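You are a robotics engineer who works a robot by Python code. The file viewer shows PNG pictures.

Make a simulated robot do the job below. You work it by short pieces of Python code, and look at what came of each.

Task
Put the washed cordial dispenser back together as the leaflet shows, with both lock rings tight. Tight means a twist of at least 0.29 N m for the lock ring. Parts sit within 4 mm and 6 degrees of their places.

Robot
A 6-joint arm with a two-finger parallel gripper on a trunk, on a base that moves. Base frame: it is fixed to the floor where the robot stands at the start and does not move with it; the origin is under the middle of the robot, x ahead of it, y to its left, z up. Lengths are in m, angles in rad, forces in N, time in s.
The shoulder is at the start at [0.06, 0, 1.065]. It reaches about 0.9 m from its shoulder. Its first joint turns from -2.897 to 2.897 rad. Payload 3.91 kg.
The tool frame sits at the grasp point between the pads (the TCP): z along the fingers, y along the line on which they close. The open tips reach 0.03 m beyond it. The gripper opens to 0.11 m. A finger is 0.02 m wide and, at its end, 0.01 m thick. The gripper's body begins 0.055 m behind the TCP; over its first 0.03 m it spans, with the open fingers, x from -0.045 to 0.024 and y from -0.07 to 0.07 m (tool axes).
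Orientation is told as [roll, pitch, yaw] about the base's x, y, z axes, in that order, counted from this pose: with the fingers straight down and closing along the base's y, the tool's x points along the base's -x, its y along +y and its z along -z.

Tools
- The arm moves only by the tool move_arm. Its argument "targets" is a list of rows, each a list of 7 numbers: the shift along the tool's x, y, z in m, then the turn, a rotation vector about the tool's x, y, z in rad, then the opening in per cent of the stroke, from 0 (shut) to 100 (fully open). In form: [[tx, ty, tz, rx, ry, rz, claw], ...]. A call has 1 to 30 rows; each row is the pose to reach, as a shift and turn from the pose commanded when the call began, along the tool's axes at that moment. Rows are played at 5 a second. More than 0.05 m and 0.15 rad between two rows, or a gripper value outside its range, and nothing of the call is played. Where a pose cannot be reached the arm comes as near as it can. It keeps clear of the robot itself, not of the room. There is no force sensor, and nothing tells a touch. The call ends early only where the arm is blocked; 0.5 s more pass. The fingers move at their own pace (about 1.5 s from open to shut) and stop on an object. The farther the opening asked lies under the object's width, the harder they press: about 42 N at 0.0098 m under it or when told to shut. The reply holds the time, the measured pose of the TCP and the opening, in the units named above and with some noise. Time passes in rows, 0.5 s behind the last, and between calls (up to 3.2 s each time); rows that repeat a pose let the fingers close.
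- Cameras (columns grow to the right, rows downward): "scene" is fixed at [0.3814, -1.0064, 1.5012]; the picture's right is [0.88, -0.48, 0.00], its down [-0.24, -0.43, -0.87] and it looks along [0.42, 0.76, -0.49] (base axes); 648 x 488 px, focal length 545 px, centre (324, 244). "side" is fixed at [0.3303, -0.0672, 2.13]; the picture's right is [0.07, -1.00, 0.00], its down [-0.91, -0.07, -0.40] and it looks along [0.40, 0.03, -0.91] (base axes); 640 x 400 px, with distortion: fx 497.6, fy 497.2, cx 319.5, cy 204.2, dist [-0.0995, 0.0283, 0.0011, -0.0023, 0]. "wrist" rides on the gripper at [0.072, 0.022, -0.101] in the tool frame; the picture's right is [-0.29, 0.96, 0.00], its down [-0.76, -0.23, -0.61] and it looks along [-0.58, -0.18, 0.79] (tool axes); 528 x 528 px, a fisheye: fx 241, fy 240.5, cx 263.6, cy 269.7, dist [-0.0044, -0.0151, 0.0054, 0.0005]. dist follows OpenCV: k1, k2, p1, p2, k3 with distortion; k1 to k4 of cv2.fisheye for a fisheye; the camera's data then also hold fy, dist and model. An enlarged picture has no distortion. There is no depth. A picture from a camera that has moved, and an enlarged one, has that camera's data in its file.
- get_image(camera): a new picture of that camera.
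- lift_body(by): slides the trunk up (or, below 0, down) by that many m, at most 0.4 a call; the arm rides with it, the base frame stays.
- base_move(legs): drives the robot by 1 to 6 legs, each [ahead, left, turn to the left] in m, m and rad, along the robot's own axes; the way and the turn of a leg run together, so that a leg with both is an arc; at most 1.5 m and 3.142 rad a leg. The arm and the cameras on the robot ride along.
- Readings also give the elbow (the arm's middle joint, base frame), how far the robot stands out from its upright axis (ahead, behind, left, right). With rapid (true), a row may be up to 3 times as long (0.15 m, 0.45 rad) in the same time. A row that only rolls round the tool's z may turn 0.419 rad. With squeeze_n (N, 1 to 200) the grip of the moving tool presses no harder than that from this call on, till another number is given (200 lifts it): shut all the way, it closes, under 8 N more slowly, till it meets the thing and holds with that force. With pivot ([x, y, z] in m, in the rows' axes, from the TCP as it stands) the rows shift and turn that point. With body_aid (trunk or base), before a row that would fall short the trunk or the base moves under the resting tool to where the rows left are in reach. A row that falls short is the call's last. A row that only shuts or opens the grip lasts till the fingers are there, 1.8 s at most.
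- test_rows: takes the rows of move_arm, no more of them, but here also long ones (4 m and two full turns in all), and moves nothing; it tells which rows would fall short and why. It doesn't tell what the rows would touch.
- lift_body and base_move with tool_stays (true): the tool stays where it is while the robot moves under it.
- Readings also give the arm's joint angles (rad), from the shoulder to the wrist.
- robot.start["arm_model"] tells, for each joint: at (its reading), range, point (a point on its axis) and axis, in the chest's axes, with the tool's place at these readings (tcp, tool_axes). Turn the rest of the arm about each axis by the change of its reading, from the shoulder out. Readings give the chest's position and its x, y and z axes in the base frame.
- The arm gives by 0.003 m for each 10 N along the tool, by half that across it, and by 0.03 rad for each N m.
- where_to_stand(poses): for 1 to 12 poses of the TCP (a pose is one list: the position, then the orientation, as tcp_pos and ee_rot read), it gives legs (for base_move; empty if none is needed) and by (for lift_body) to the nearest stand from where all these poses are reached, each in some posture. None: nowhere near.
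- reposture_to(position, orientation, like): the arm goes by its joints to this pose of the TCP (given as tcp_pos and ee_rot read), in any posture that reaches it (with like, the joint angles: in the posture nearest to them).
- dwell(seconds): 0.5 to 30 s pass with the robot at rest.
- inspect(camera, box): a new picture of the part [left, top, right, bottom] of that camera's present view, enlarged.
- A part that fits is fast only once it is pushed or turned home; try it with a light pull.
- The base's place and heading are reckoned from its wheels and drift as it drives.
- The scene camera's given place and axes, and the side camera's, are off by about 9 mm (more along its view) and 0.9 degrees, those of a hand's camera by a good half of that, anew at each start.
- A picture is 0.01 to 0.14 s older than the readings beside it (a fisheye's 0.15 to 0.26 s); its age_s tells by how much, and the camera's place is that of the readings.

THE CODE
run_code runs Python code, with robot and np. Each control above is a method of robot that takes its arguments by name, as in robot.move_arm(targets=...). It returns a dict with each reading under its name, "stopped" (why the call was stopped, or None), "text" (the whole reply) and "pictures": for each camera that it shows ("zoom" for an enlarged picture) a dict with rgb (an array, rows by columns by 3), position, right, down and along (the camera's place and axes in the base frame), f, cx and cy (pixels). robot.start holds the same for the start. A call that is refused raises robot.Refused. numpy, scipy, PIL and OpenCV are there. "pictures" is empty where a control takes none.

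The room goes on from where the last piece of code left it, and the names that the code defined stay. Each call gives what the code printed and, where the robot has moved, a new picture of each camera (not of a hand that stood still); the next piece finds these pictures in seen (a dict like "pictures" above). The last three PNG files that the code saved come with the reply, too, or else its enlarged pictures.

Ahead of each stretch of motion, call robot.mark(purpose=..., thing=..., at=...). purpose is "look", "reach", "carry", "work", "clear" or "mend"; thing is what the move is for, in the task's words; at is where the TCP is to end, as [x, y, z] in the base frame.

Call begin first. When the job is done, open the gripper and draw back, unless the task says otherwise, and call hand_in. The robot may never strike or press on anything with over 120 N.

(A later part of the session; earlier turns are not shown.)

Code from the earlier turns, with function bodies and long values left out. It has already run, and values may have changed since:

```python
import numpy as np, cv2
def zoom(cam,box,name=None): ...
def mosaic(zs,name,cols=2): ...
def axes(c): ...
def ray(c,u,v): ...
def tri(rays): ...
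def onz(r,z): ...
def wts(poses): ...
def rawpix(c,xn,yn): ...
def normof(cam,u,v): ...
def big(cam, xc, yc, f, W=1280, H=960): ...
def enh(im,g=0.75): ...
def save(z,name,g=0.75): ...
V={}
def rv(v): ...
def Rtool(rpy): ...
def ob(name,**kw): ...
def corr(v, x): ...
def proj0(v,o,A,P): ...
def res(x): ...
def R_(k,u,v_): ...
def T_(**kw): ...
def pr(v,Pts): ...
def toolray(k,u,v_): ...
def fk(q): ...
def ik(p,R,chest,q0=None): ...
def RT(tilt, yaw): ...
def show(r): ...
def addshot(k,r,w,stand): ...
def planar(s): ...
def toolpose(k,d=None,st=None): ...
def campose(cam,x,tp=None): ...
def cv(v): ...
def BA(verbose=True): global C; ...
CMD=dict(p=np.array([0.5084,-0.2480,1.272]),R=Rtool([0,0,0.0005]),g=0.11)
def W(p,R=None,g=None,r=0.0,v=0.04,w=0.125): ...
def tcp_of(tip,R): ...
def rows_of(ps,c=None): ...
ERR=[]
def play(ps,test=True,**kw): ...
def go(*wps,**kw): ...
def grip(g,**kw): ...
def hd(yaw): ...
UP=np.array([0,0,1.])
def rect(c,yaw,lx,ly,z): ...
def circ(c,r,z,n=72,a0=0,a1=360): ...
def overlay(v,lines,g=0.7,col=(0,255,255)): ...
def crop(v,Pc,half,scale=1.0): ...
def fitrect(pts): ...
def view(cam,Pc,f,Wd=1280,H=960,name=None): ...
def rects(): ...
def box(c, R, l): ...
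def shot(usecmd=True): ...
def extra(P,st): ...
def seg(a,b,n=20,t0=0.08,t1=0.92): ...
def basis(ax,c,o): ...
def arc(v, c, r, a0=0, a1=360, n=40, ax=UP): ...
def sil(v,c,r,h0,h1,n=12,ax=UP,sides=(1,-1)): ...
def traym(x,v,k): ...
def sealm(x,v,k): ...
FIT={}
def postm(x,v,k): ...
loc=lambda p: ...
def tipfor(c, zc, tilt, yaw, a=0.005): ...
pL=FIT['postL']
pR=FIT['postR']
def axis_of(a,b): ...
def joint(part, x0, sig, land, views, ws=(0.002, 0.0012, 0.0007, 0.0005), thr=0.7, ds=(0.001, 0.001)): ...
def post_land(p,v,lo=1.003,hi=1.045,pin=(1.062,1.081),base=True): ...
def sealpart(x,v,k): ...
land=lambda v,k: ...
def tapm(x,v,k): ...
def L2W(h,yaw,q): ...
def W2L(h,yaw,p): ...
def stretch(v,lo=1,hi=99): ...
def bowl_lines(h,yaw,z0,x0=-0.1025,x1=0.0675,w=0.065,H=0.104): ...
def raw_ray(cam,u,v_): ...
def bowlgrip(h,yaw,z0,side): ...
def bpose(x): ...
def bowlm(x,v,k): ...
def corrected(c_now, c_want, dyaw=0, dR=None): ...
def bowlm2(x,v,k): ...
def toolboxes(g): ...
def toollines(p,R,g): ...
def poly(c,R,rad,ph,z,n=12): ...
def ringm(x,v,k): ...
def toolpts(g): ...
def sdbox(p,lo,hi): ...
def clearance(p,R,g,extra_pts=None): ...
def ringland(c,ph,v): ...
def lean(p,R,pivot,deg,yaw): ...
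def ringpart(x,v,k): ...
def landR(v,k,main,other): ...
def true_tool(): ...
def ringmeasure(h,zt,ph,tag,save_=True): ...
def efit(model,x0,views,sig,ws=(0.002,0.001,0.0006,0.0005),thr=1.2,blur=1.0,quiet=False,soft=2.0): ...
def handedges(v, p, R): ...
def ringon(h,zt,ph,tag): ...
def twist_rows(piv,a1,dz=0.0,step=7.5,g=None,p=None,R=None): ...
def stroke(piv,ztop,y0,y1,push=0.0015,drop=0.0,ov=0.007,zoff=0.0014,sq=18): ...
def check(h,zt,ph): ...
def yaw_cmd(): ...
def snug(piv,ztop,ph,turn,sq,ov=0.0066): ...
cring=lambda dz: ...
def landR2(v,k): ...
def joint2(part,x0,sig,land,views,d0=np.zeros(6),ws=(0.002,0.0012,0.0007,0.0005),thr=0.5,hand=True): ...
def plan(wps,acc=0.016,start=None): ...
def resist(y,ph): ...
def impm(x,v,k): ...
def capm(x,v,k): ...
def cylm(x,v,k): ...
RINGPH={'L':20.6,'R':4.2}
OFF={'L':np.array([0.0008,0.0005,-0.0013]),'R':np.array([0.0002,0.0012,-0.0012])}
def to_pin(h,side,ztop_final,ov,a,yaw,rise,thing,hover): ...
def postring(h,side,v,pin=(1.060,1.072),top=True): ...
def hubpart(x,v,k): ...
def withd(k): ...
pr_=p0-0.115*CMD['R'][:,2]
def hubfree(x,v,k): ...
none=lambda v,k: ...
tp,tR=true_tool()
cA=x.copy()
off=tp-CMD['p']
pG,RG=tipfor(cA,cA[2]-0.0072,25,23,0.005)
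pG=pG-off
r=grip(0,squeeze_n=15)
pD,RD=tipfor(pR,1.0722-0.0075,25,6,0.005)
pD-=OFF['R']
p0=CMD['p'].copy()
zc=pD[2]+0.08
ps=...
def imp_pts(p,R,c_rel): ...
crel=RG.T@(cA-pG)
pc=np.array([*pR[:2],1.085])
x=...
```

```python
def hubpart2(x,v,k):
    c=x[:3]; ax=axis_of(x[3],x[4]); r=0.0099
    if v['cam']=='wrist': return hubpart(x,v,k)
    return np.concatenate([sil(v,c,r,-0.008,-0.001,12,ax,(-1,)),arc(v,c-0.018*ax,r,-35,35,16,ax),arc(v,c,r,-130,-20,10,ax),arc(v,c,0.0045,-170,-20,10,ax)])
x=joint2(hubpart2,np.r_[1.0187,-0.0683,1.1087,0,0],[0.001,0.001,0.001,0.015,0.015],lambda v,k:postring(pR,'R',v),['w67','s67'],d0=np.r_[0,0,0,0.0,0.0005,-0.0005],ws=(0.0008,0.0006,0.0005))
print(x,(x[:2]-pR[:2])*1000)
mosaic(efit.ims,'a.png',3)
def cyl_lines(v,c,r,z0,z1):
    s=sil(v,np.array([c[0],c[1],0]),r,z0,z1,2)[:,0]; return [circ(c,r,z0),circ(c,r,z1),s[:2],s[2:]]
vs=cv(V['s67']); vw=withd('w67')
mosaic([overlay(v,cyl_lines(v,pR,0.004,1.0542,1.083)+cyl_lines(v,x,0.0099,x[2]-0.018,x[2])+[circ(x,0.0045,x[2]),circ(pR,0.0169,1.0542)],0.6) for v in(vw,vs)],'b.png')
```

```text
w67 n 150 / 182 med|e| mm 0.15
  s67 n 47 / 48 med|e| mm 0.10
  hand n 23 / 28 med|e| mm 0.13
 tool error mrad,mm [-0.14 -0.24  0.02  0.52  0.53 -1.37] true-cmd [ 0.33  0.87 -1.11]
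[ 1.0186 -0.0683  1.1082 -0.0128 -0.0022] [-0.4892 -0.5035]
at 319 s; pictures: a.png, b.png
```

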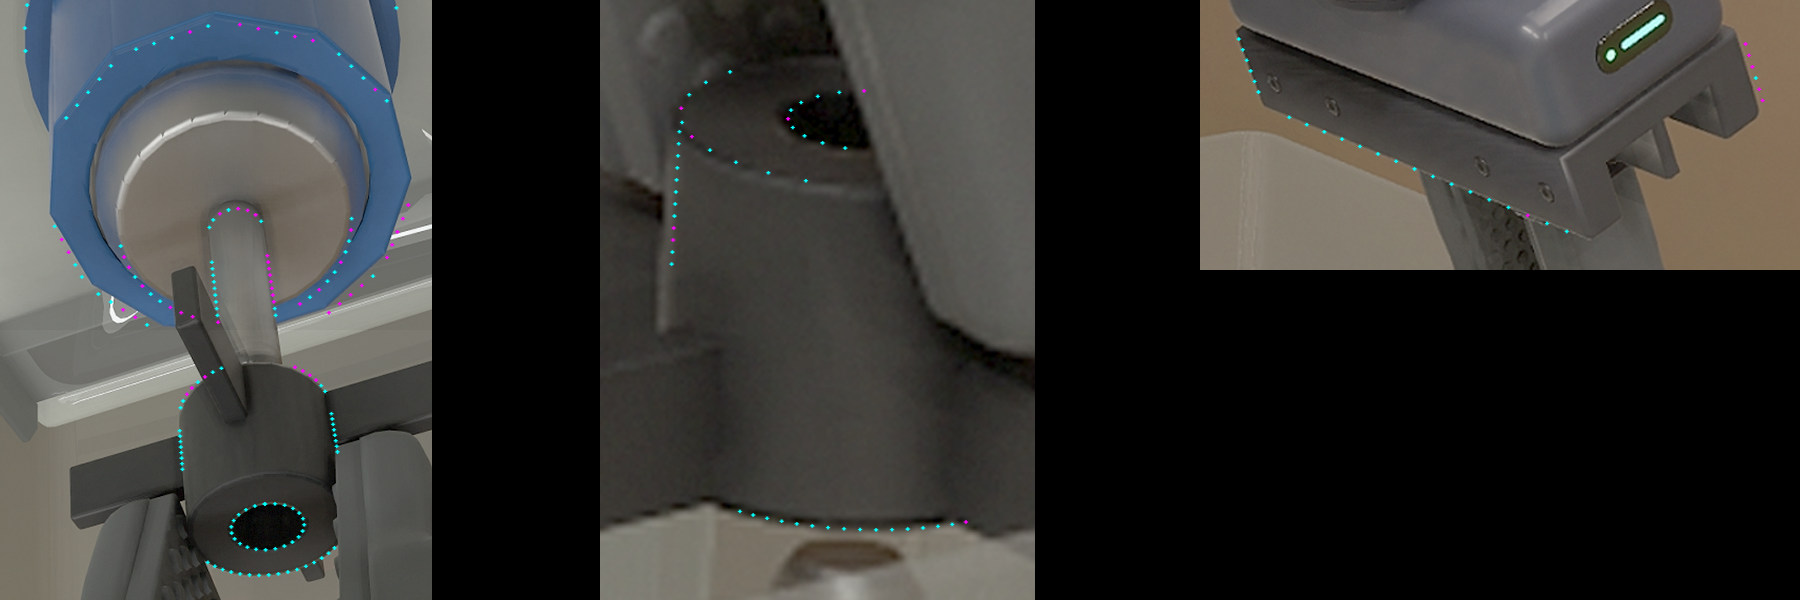

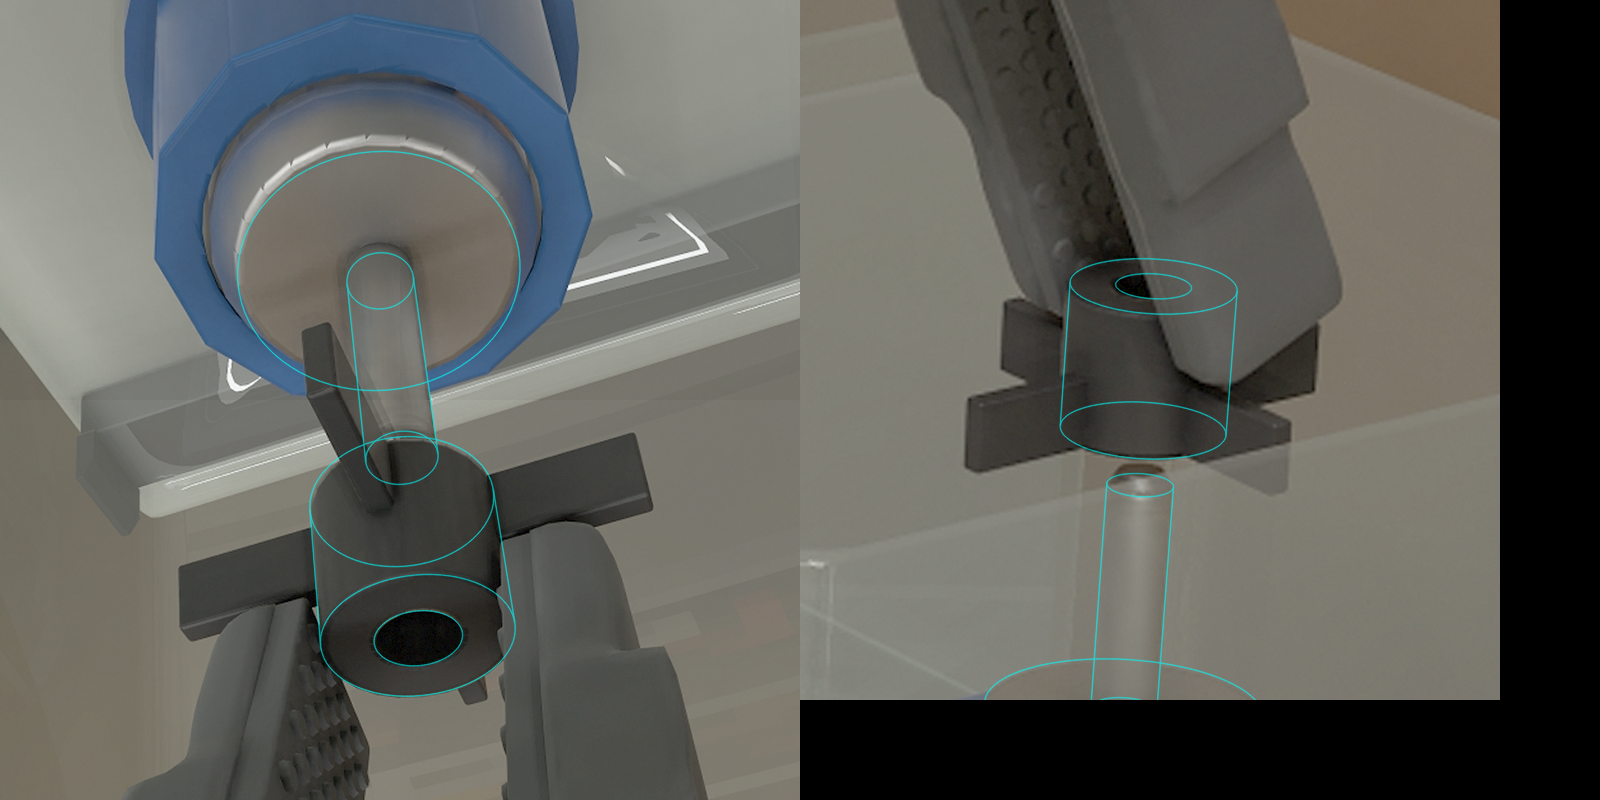

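```python
cB=np.array([1.0187,-0.0683,1.1084])
p1,R1=corrected(cB,[pR[0],pR[1],1.1084-0.003]); pE=p1-(1.1054-1.0722+0.001)*UP
robot.mark(purpose='carry',thing='impeller',at=pE.tolist())
go(W(p1,R1,v=0.003),W(p1-0.008*UP,v=0.004))
if ERR[-1][2]<2.0:
    go(W(pE+0.003*UP,v=0.009),W(pE,v=0.003))
shot()
view('wrist',pc-[0,0,0.02],1400,800,800,'w68'); view('scene',pc-[0,0,0.015],3270*3,700,700,'s68')
mosaic([enh(V['w68']['rgb'],0.6),enh(V['s68']['rgb'],0.6)],'b.png')
```

```text
n 5 t 320.2 tcp [1.0109, -0.0682, 1.1229] err mm [-0.8  1.   0.1] mrad [-7.  1. -4.] open 0.0192 q [-0.01  1.14  0.38  0.03  1.18 -0.1 ] chest z 1.1467
n 5 t 321.3 tcp [1.0119, -0.0683, 1.0982] err mm [0.2 0.9 1.6] mrad [-5. -1. -2.] open 0.0192 q [-0.01  1.16  0.44  0.04  1.12 -0.1 ] chest z 1.1467
at 321 s; pictures: scene, wrist, side, b.png
```

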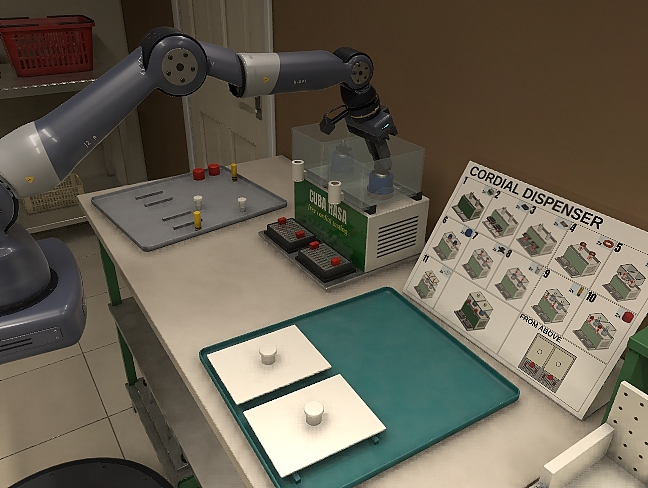

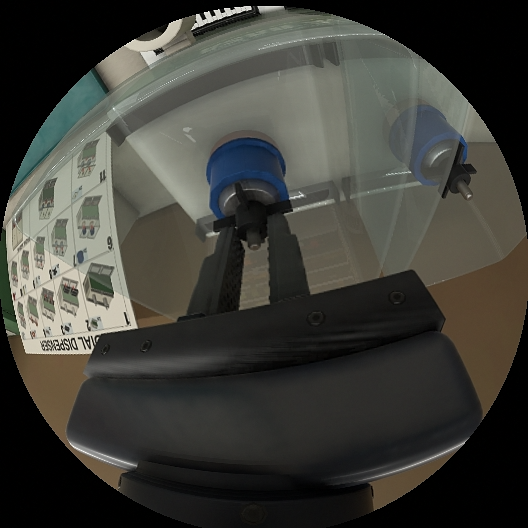

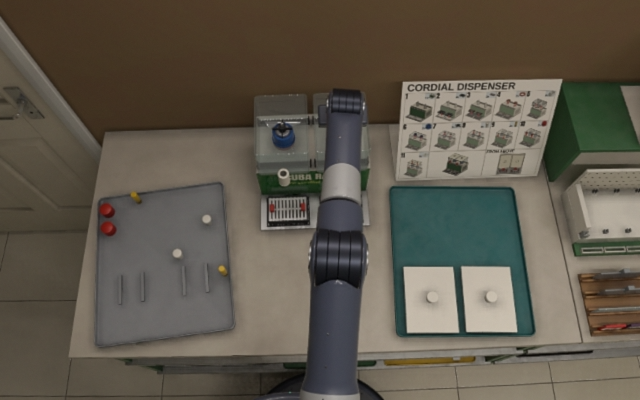

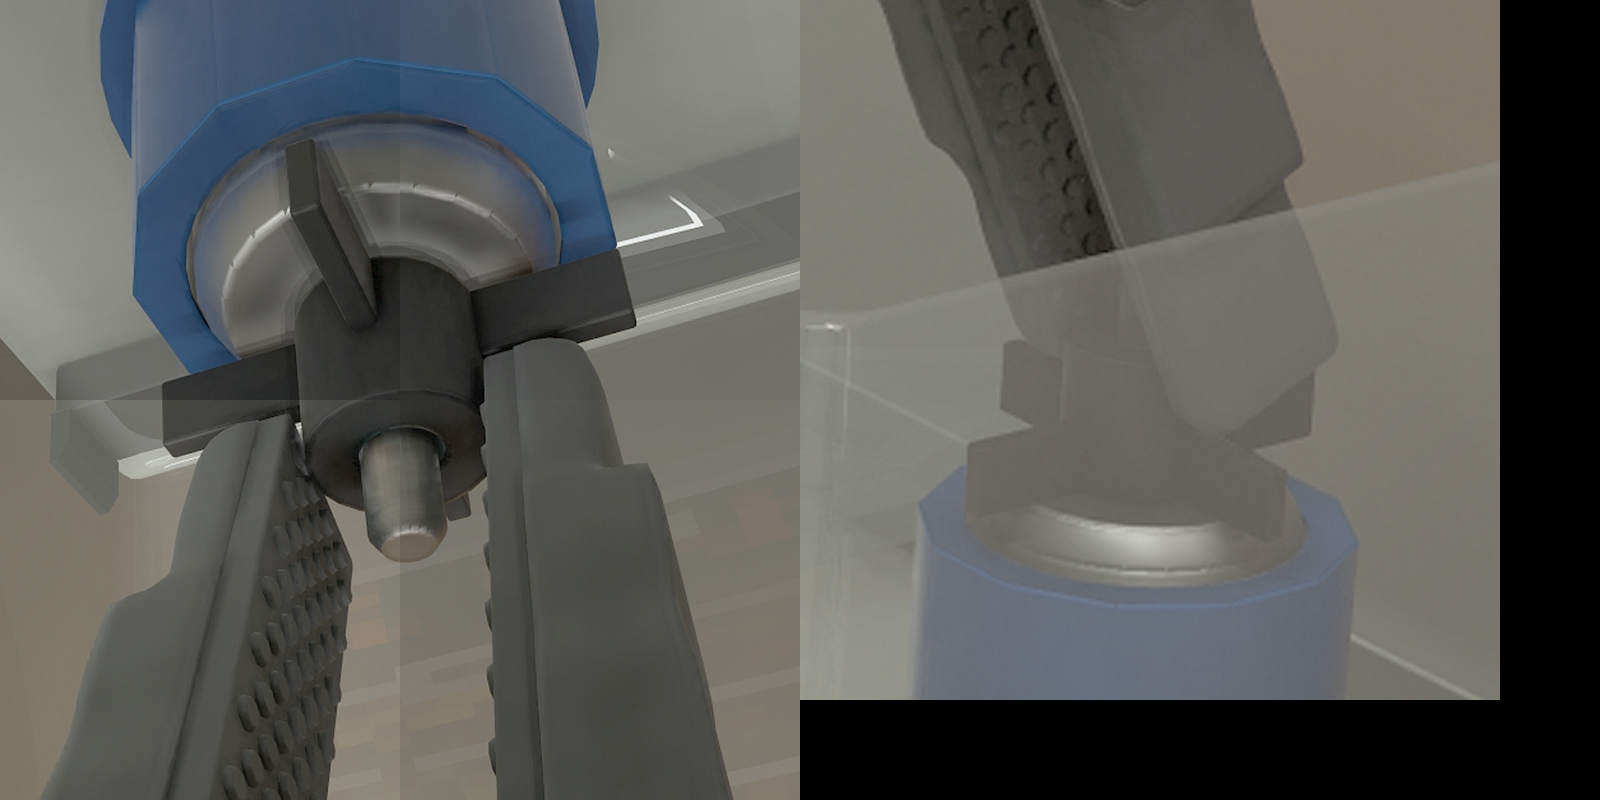

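```python
p0=CMD['p'].copy(); pr_=p0-0.115*CMD['R'][:,2]
robot.mark(purpose='clear',thing='impeller',at=pr_.tolist())
grip(0.036)
shot()
view('wrist',pc-[0,0,0.02],1400,800,800,'w69'); view('scene',pc-[0,0,0.015],3270*3,700,700,'s69')
view('scene',np.r_[pL[:2],1.07],3270*3,700,700,'s69L')
vs=cv(V['s69']); vl=cv(V['s69L'])
mosaic([enh(V['w69']['rgb'],0.6)]+[overlay(stretch(v),cyl_lines(v,h,0.004,1.0722,1.083)+cyl_lines(v,h,0.0099,1.0542,1.0722),1) for v,h in((vs,pR),(vl,pL))],'b.png',3)
```

```text
n 1 t 321.9 tcp [1.0107, -0.0682, 1.0951] err mm [-1.   1.  -1.5] mrad [-7.  2. -4.] open 0.0365 q [-0.01  1.16  0.44  0.04  1.11 -0.1 ] chest z 1.1467
at 322 s; pictures: scene, wrist, side
```

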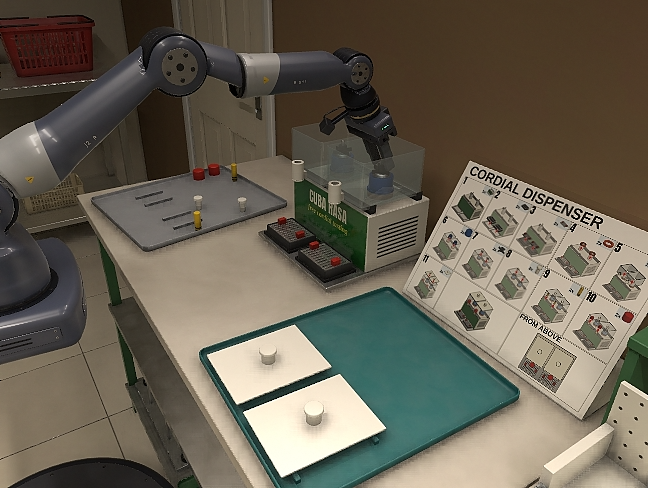

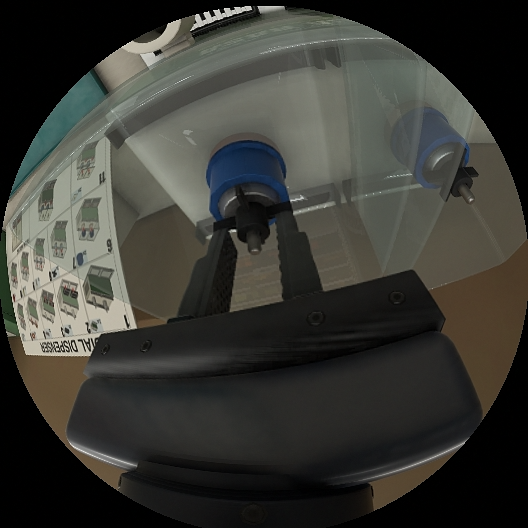

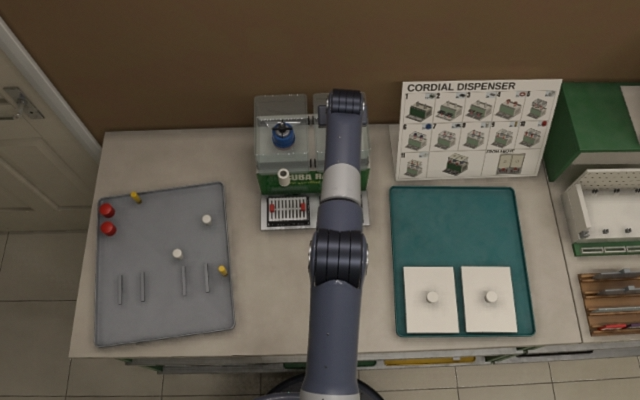

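```python
mosaic([overlay(stretch(v),cyl_lines(v,h,0.004,1.0722,1.083)+cyl_lines(v,h,0.0099,1.0542,1.0722),1) for v,h in((vs,pR),(vl,pL))],'c.png',2)
view('wrist',np.r_[pL[:2],1.06],2400,800,800,'w69L')
mosaic([enh(V['w69']['rgb'],0.6),enh(V['w69L']['rgb'],0.6)],'d.png')
```

```text
at 322 s; pictures: c.png, d.png
```

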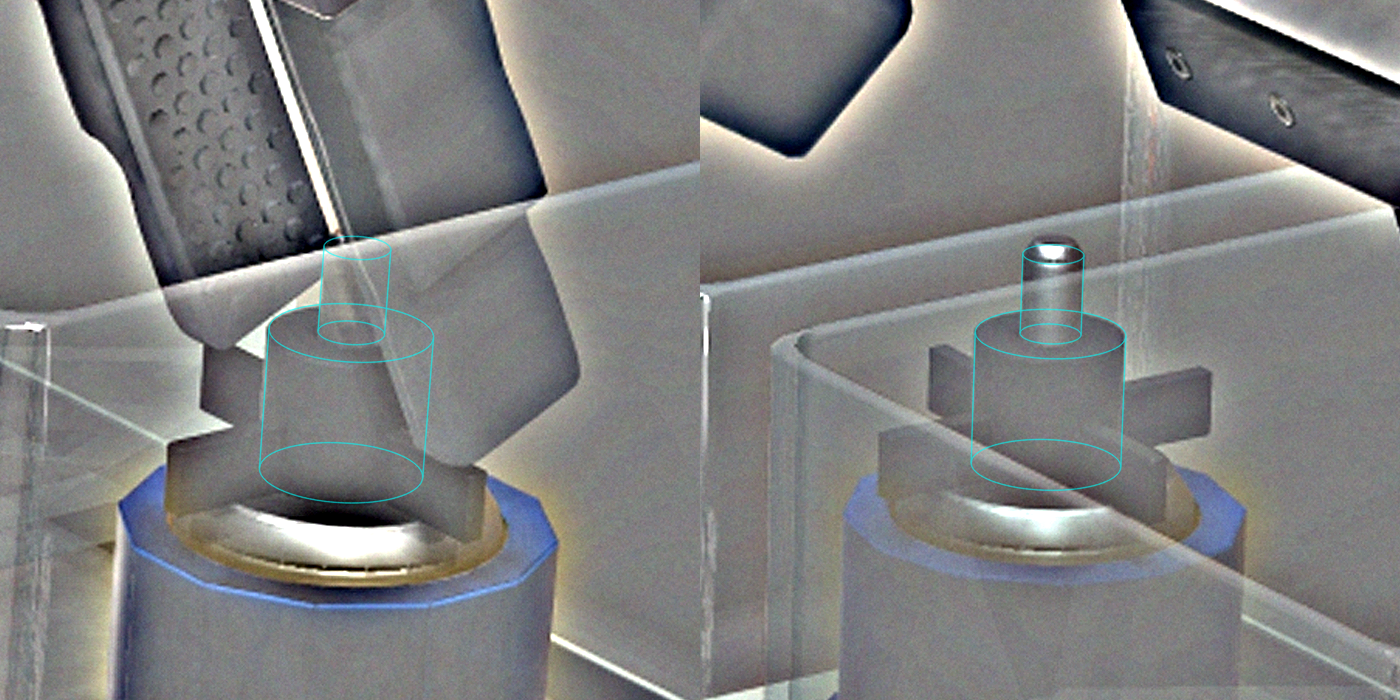

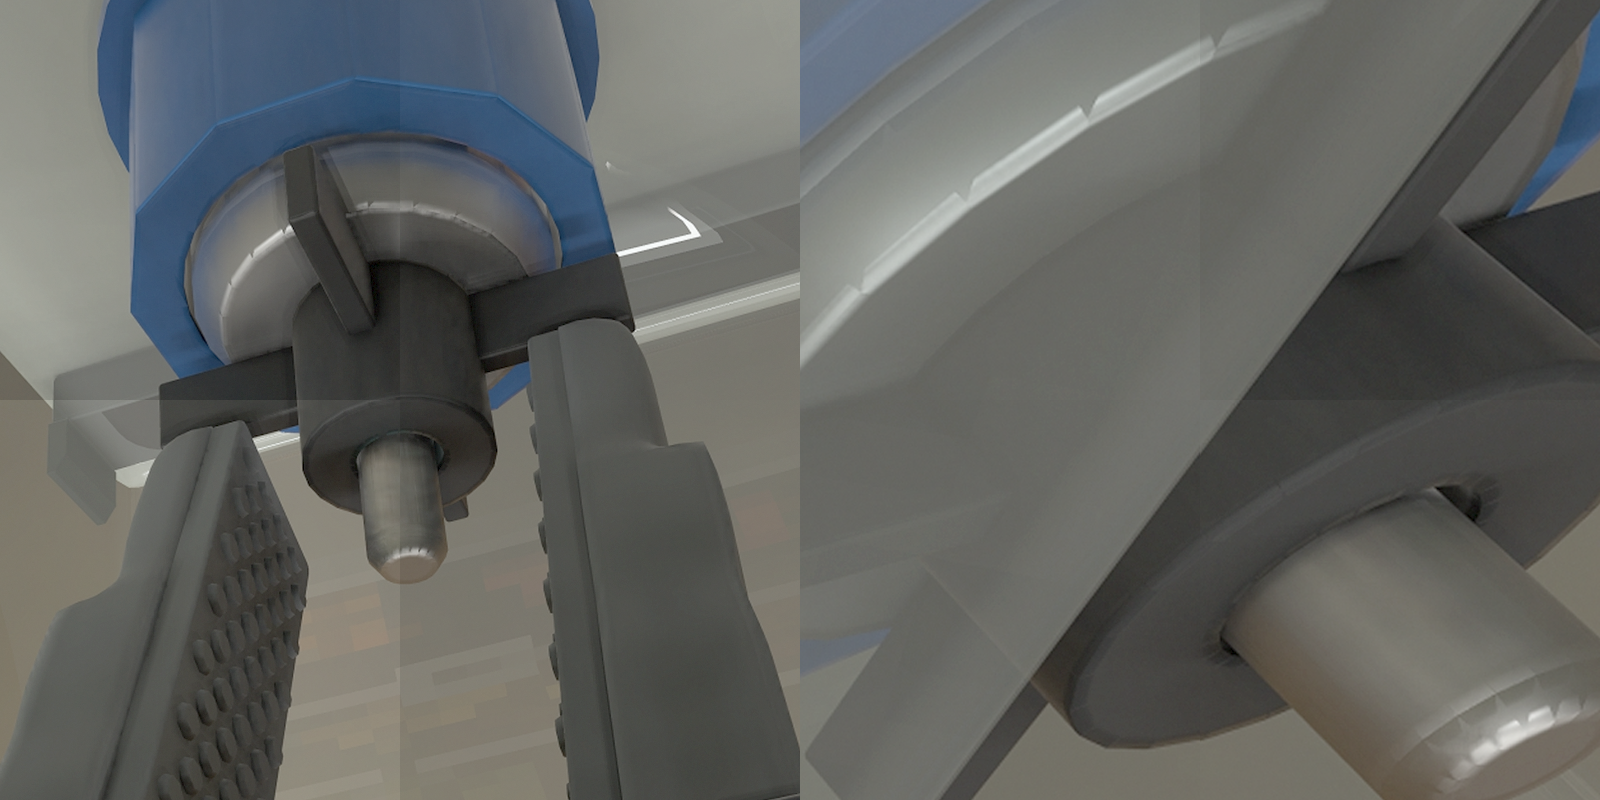

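```python
zs=[robot.inspect(camera='scene',box=b)['pictures']['zoom'] for b in ([485,250,545,310],[525,270,590,335],[565,290,640,365],[405,255,455,310])]
print([z['rgb'].shape for z in zs])
mosaic([enh(z['rgb'],0.8) for z in zs],'a.png',2)
z=robot.inspect(camera='scene',box=[515,335,595,400])['pictures']['zoom']; z2=robot.inspect(camera='scene',box=[440,280,510,345])['pictures']['zoom']
mosaic([enh(z['rgb'],0.8),enh(z2['rgb'],0.8)],'b.png',2)
```

```text
[(488, 648, 3), (488, 648, 3), (488, 648, 3), (488, 648, 3)]
at 322 s; pictures: a.png, b.png
```

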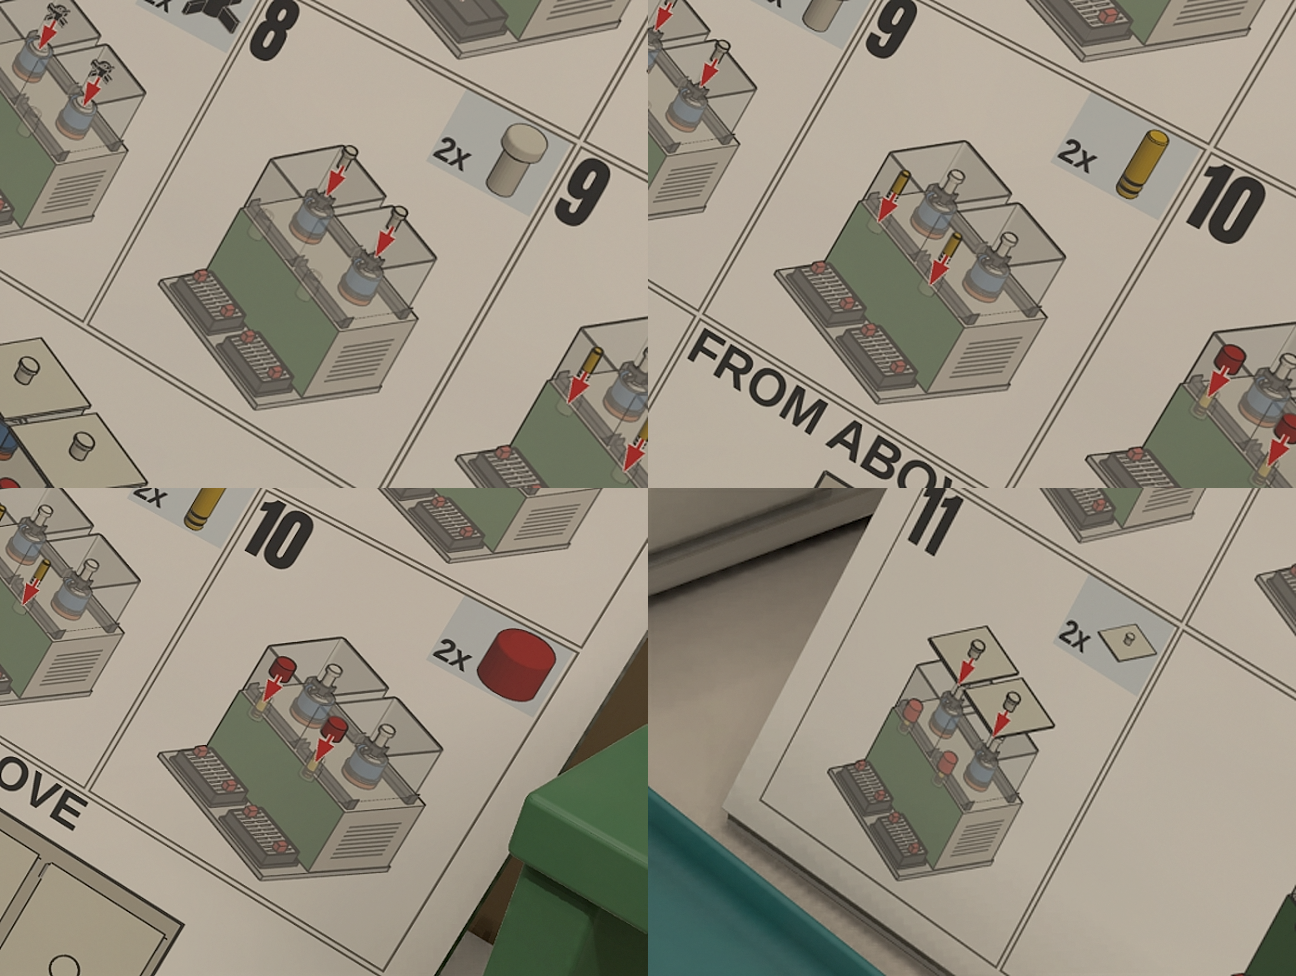

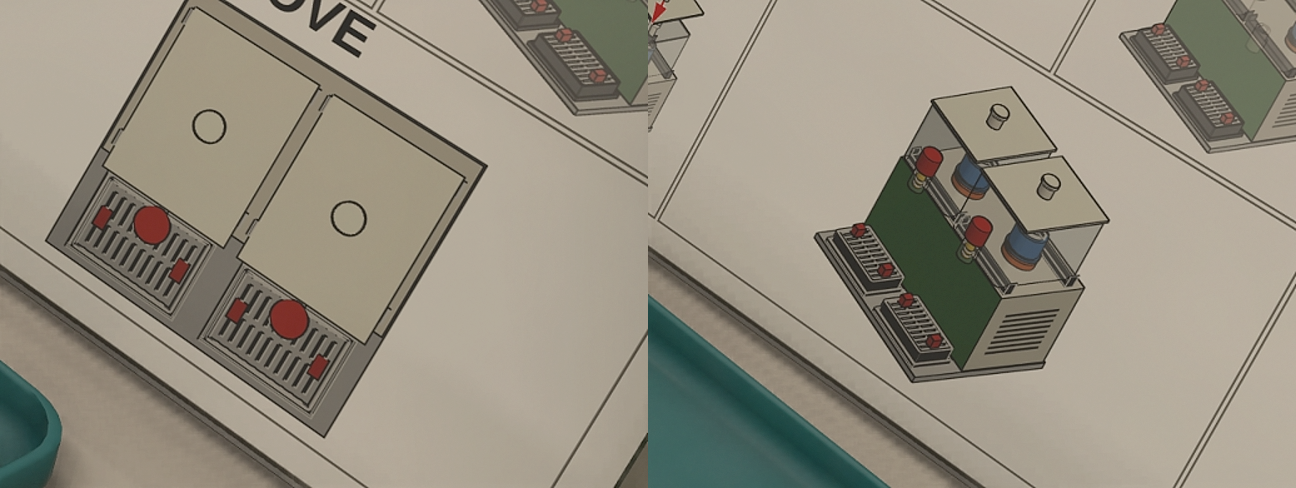

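```python
cC=np.array(FIT['capB'][:3]); print(FIT['capA'],FIT['capB'])
pG,RG=tipfor(cC,cC[2]-0.014+0.002,25,20,0.004)
ps=plan([W(p0-0.03*CMD['R'][:,2],v=0.02,r=0.01),W(pr_,r=0.05),W([0.81,0.14,1.165],RT(25,14),g=0.04,r=0.12),W(pG+0.10*UP,RG,r=0.05),W(pG+0.03*UP,RG,v=0.02)])
print(min(clearance(p,R,g) for p,R,g in ps), len(ps))
play(ps[:4])
robot.mark(purpose='reach',thing='white cap',at=pG.tolist())
play(ps[4:])
shot()
view('wrist',cC-0.01*UP,1400,800,800,'w70'); view('scene',cC-0.005*UP,3270*3,700,700,'s70')
mosaic([enh(V['w70']['rgb'],0.6),enh(V['s70']['rgb'],0.6)],'b.png')
f0=np.array(FIT['capB'])
x=joint2(capm,f0,[0.002]*3+[0.0002]*4,none,['w70','s70'],d0=np.r_[0,0,0,0,0,-0.0015]); print(x,(x-f0)*1000); mosaic(efit.ims,'a.png',3)
```

```text
[0.7077 0.3367 0.8881 0.0117 0.0085 0.0078 0.0357] [0.81   0.2748 0.8882 0.0117 0.0085 0.0079 0.0355]
(0.0273, 4) 21
n 4 t 323.2 tcp [0.9702, -0.0698, 1.182] err mm [0.3 0.1 1.1] mrad [-7. -0. -3.] open 0.0365 q [-0.01  0.95  0.58  0.03  1.18 -0.1 ] chest z 1.1466
n 17 t 326.9 tcp [0.8001, 0.2732, 0.9362] err mm [-1.7  1.3 -1.4] mrad [-5. -3. -7.] open 0.0404 q [-0.63  1.07  1.14 -0.25  0.52  0.47] chest z 1.147
  w70 n 36 / 36 med|e| mm 0.04
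  s70 n 64 / 64 med|e| mm 0.07
  hand n 22 / 28 med|e| mm 0.37
 tool error mrad,mm [ 0.05 -0.83  0.1  -0.62  0.13 -1.05] true-cmd [-1.11  0.41 -1.68]
[0.8102 0.2757 0.8878 0.0118 0.0085 0.0077 0.0355] [ 0.2442  0.825  -0.4338  0.0807 -0.0607 -0.1543 -0.0817]
at 327 s; pictures: scene, wrist, side, b.png, a.png
```

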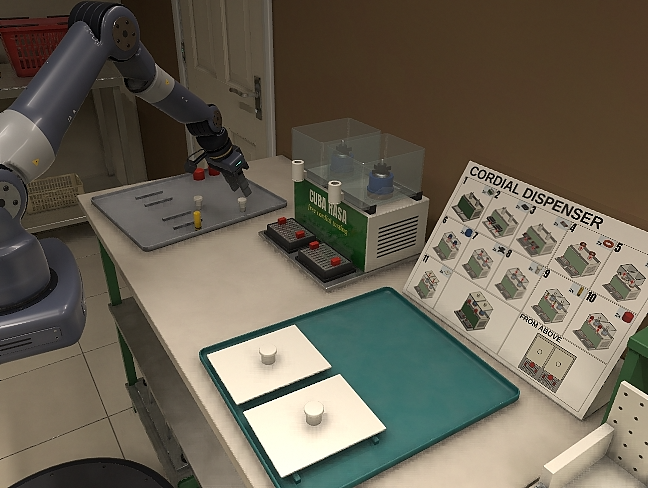

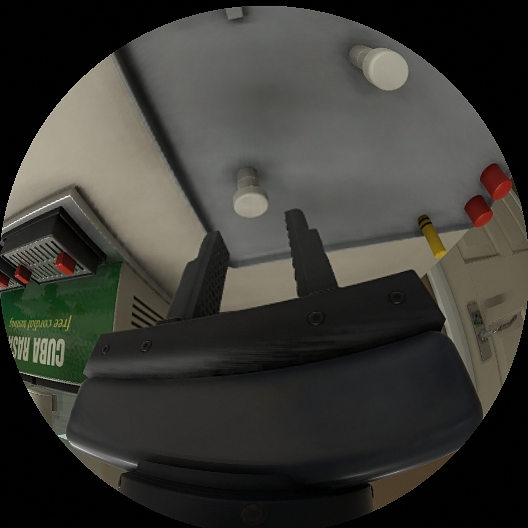

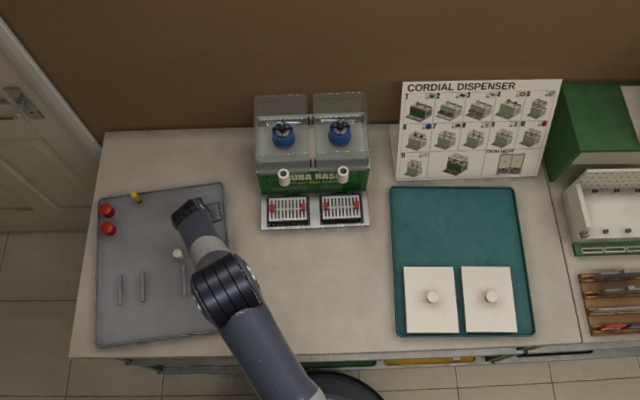

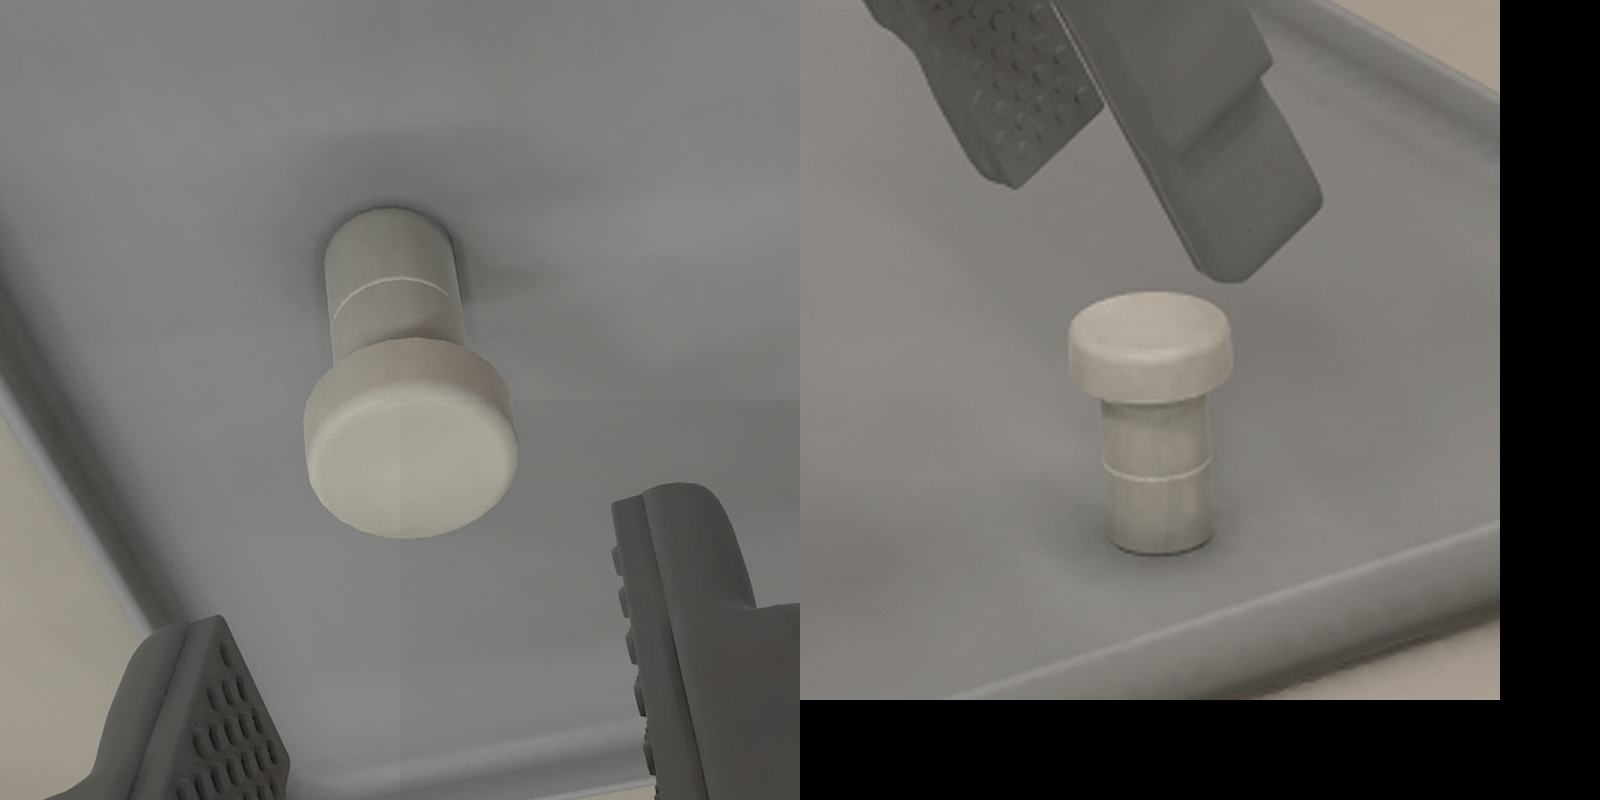

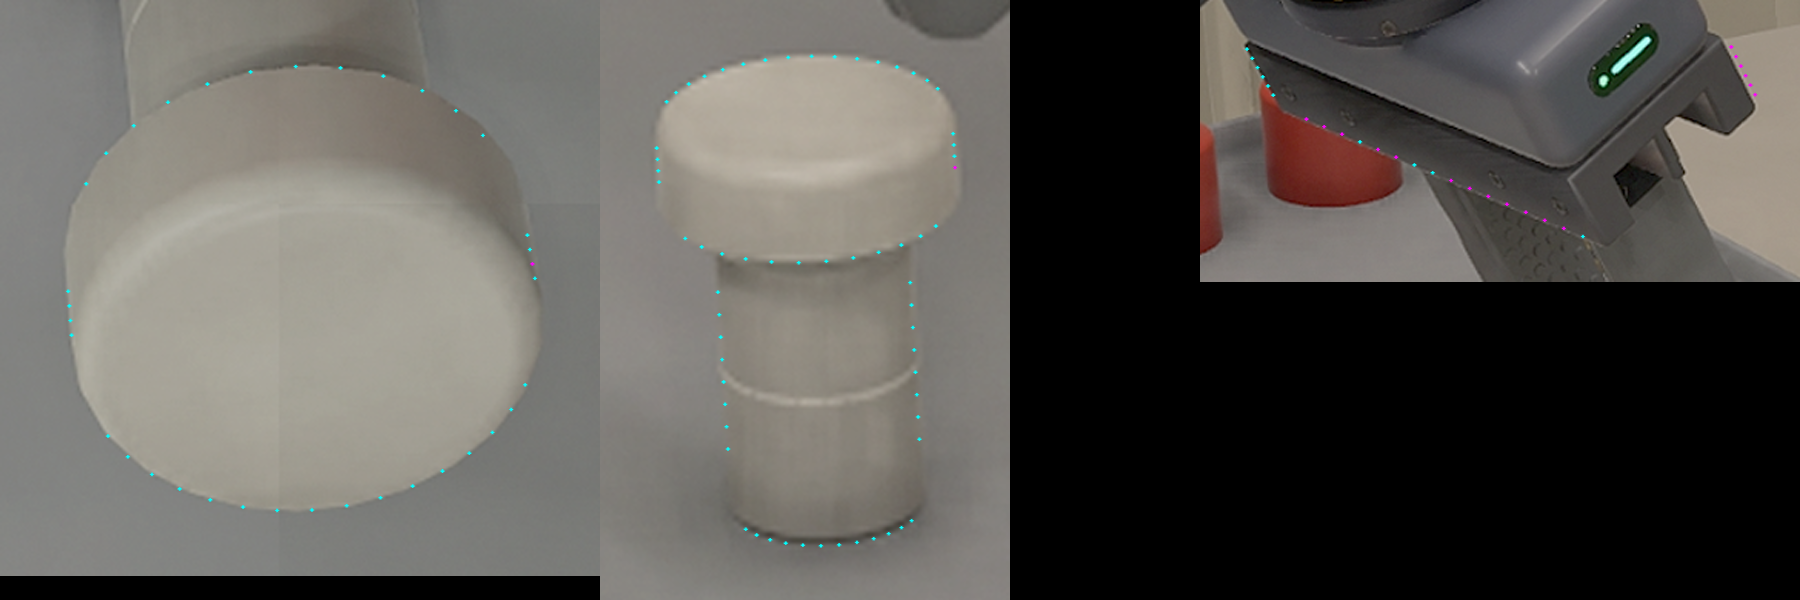

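```python
def cap_pick_carry(cC,off,h,side,yawp=20):
    pG,RG=tipfor(cC,cC[2]-0.014,25,yawp,0.004); ptrue=pG.copy(); pG=pG-off
    robot.mark(purpose='reach',thing='white cap',at=pG.tolist())
    go(W(pG,RG,v=0.014)); r=grip(0,squeeze_n=28)
    assert 0.019<r['opening']<0.025
    crel=RG.T@(cC-ptrue)
    pD,RD=tipfor(h,1.1077-0.014,25,6,0.004); pD-=OFF[side]
    robot.mark(purpose='carry',thing='white cap',at=pD.tolist())
    p0=CMD['p'].copy(); zc=pD[2]+0.072
    ps=plan([W(p0+0.02*UP,v=0.02,r=0.005),W(p0+0.16*UP,r=0.1),W([0.835,h[1]+(0.07 if side=='L' else 0.09),zc],RT(25,9),r=0.09),W([*(pD-0.012*hd(6))[:2],zc-0.014],RD,r=0.025,v=0.035),W(pD+0.0185*UP,RD,v=0.012)])
    def pts(p,R): c=p+R@crel; return circ(c,0.008,c[2]-0.0355,12)
    cl=min(clearance(p,R,0.024,pts(p,R)) for p,R,g in ps); print(cl,len(ps)); assert cl[0]>0.012
    play(ps); shot(); return crel
def cappart(x,v,k):
    c=x[:3]; ax=axis_of(x[3],x[4]); r=0.0118; s=0.0078
    if v['cam']=='wrist': return np.concatenate([arc(v,c-0.0008*ax,r-0.0003,125,235,16,ax),arc(v,c-0.0085*ax,r-0.0003,-55,55,14,ax),sil(v,c,s,-0.033,-0.023,10,ax),arc(v,c-0.0355*ax,s,-70,70,16,ax)])
    return np.concatenate([sil(v,c,s,-0.033,-0.018,12,ax),arc(v,c-0.0355*ax,s,-60,60,14,ax),sil(v,c,r,-0.007,-0.002,5,ax,(-1,))])
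def posthub(h,side,v):
    p=np.array([h[0],h[1],0]); c=p+1.048*UP; ph=RINGPH[side]; q=poly(c,np.eye(3),0.0261,ph,0); a0=np.degrees(np.arctan2(*(v['position']-c)[1::-1]))
    idx=[i for i in range(12) if abs((ph+30*(i+1)-a0+180)%360-180)<65]
    return np.concatenate([seg(q[i],q[i+1],5,0.15,0.85) for i in idx]+[arc(v,c-0.0348*UP,0.03,-80,80,24),sil(v,p,0.004,1.074,1.080,8),sil(v,p,0.0099,1.065,1.071,6)])
tp,tR=true_tool(); crel=cap_pick_carry(x[:3].copy(),tp-CMD['p'],pL,'L')
pc=np.r_[pL[:2],1.085]
view('wrist',pc,1300,800,800,'w71'); view('scene',pc+[0,0,0.012],3270*3,700,700,'s71')
mosaic([enh(V['w71']['rgb'],0.6),enh(V['s71']['rgb'],0.6)],'b.png')
x=joint2(cappart,np.r_[CMD['p']+OFF['L']+CMD['R']@crel,0,0],[0.002,0.002,0.002,0.03,0.03],lambda v,k:posthub(pL,'L',v),['w71','s71'],d0=np.r_[0,0,0,OFF['L']])
print(x,(x[:2]-pL[:2])*1000); mosaic(efit.ims,'a.png',3)
```

```text
n 4 t 328.0 tcp [0.8015, 0.2724, 0.9061] err mm [-1.7  0.1 -0.8] mrad [-5. -3. -7.] open 0.0404 q [-0.63  1.13  1.12 -0.27  0.48  0.5 ] chest z 1.147
n 1 t 329.2 tcp [0.8037, 0.2732, 0.9048] err mm [ 0.5  0.9 -2.1] mrad [-8.  1. -5.] open 0.0224 q [-0.63  1.14  1.11 -0.26  0.49  0.49] chest z 1.147
(0.0247, -1) 19
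n 19 t 333.3 tcp [0.9913, 0.0757, 1.142] err mm [-0.5  0.1 -2.9] mrad [-4. -2.  1.] open 0.0224 q [-0.23  1.13  0.35 -0.06  1.23  0.13] chest z 1.1466
  w71 n 120 / 143 med|e| mm 0.09
  s71 n 42 / 43 med|e| mm 0.07
  hand n 25 / 28 med|e| mm 0.29
 tool error mrad,mm [ 0.04  0.09 -0.14 -0.21  0.57 -0.32] true-cmd [-0.47  0.54 -1.27]
[ 0.9994  0.0771  1.1275 -0.0031  0.0009] [-1.7531  0.0622]
at 333 s; pictures: scene, wrist, side, b.png, a.png
```

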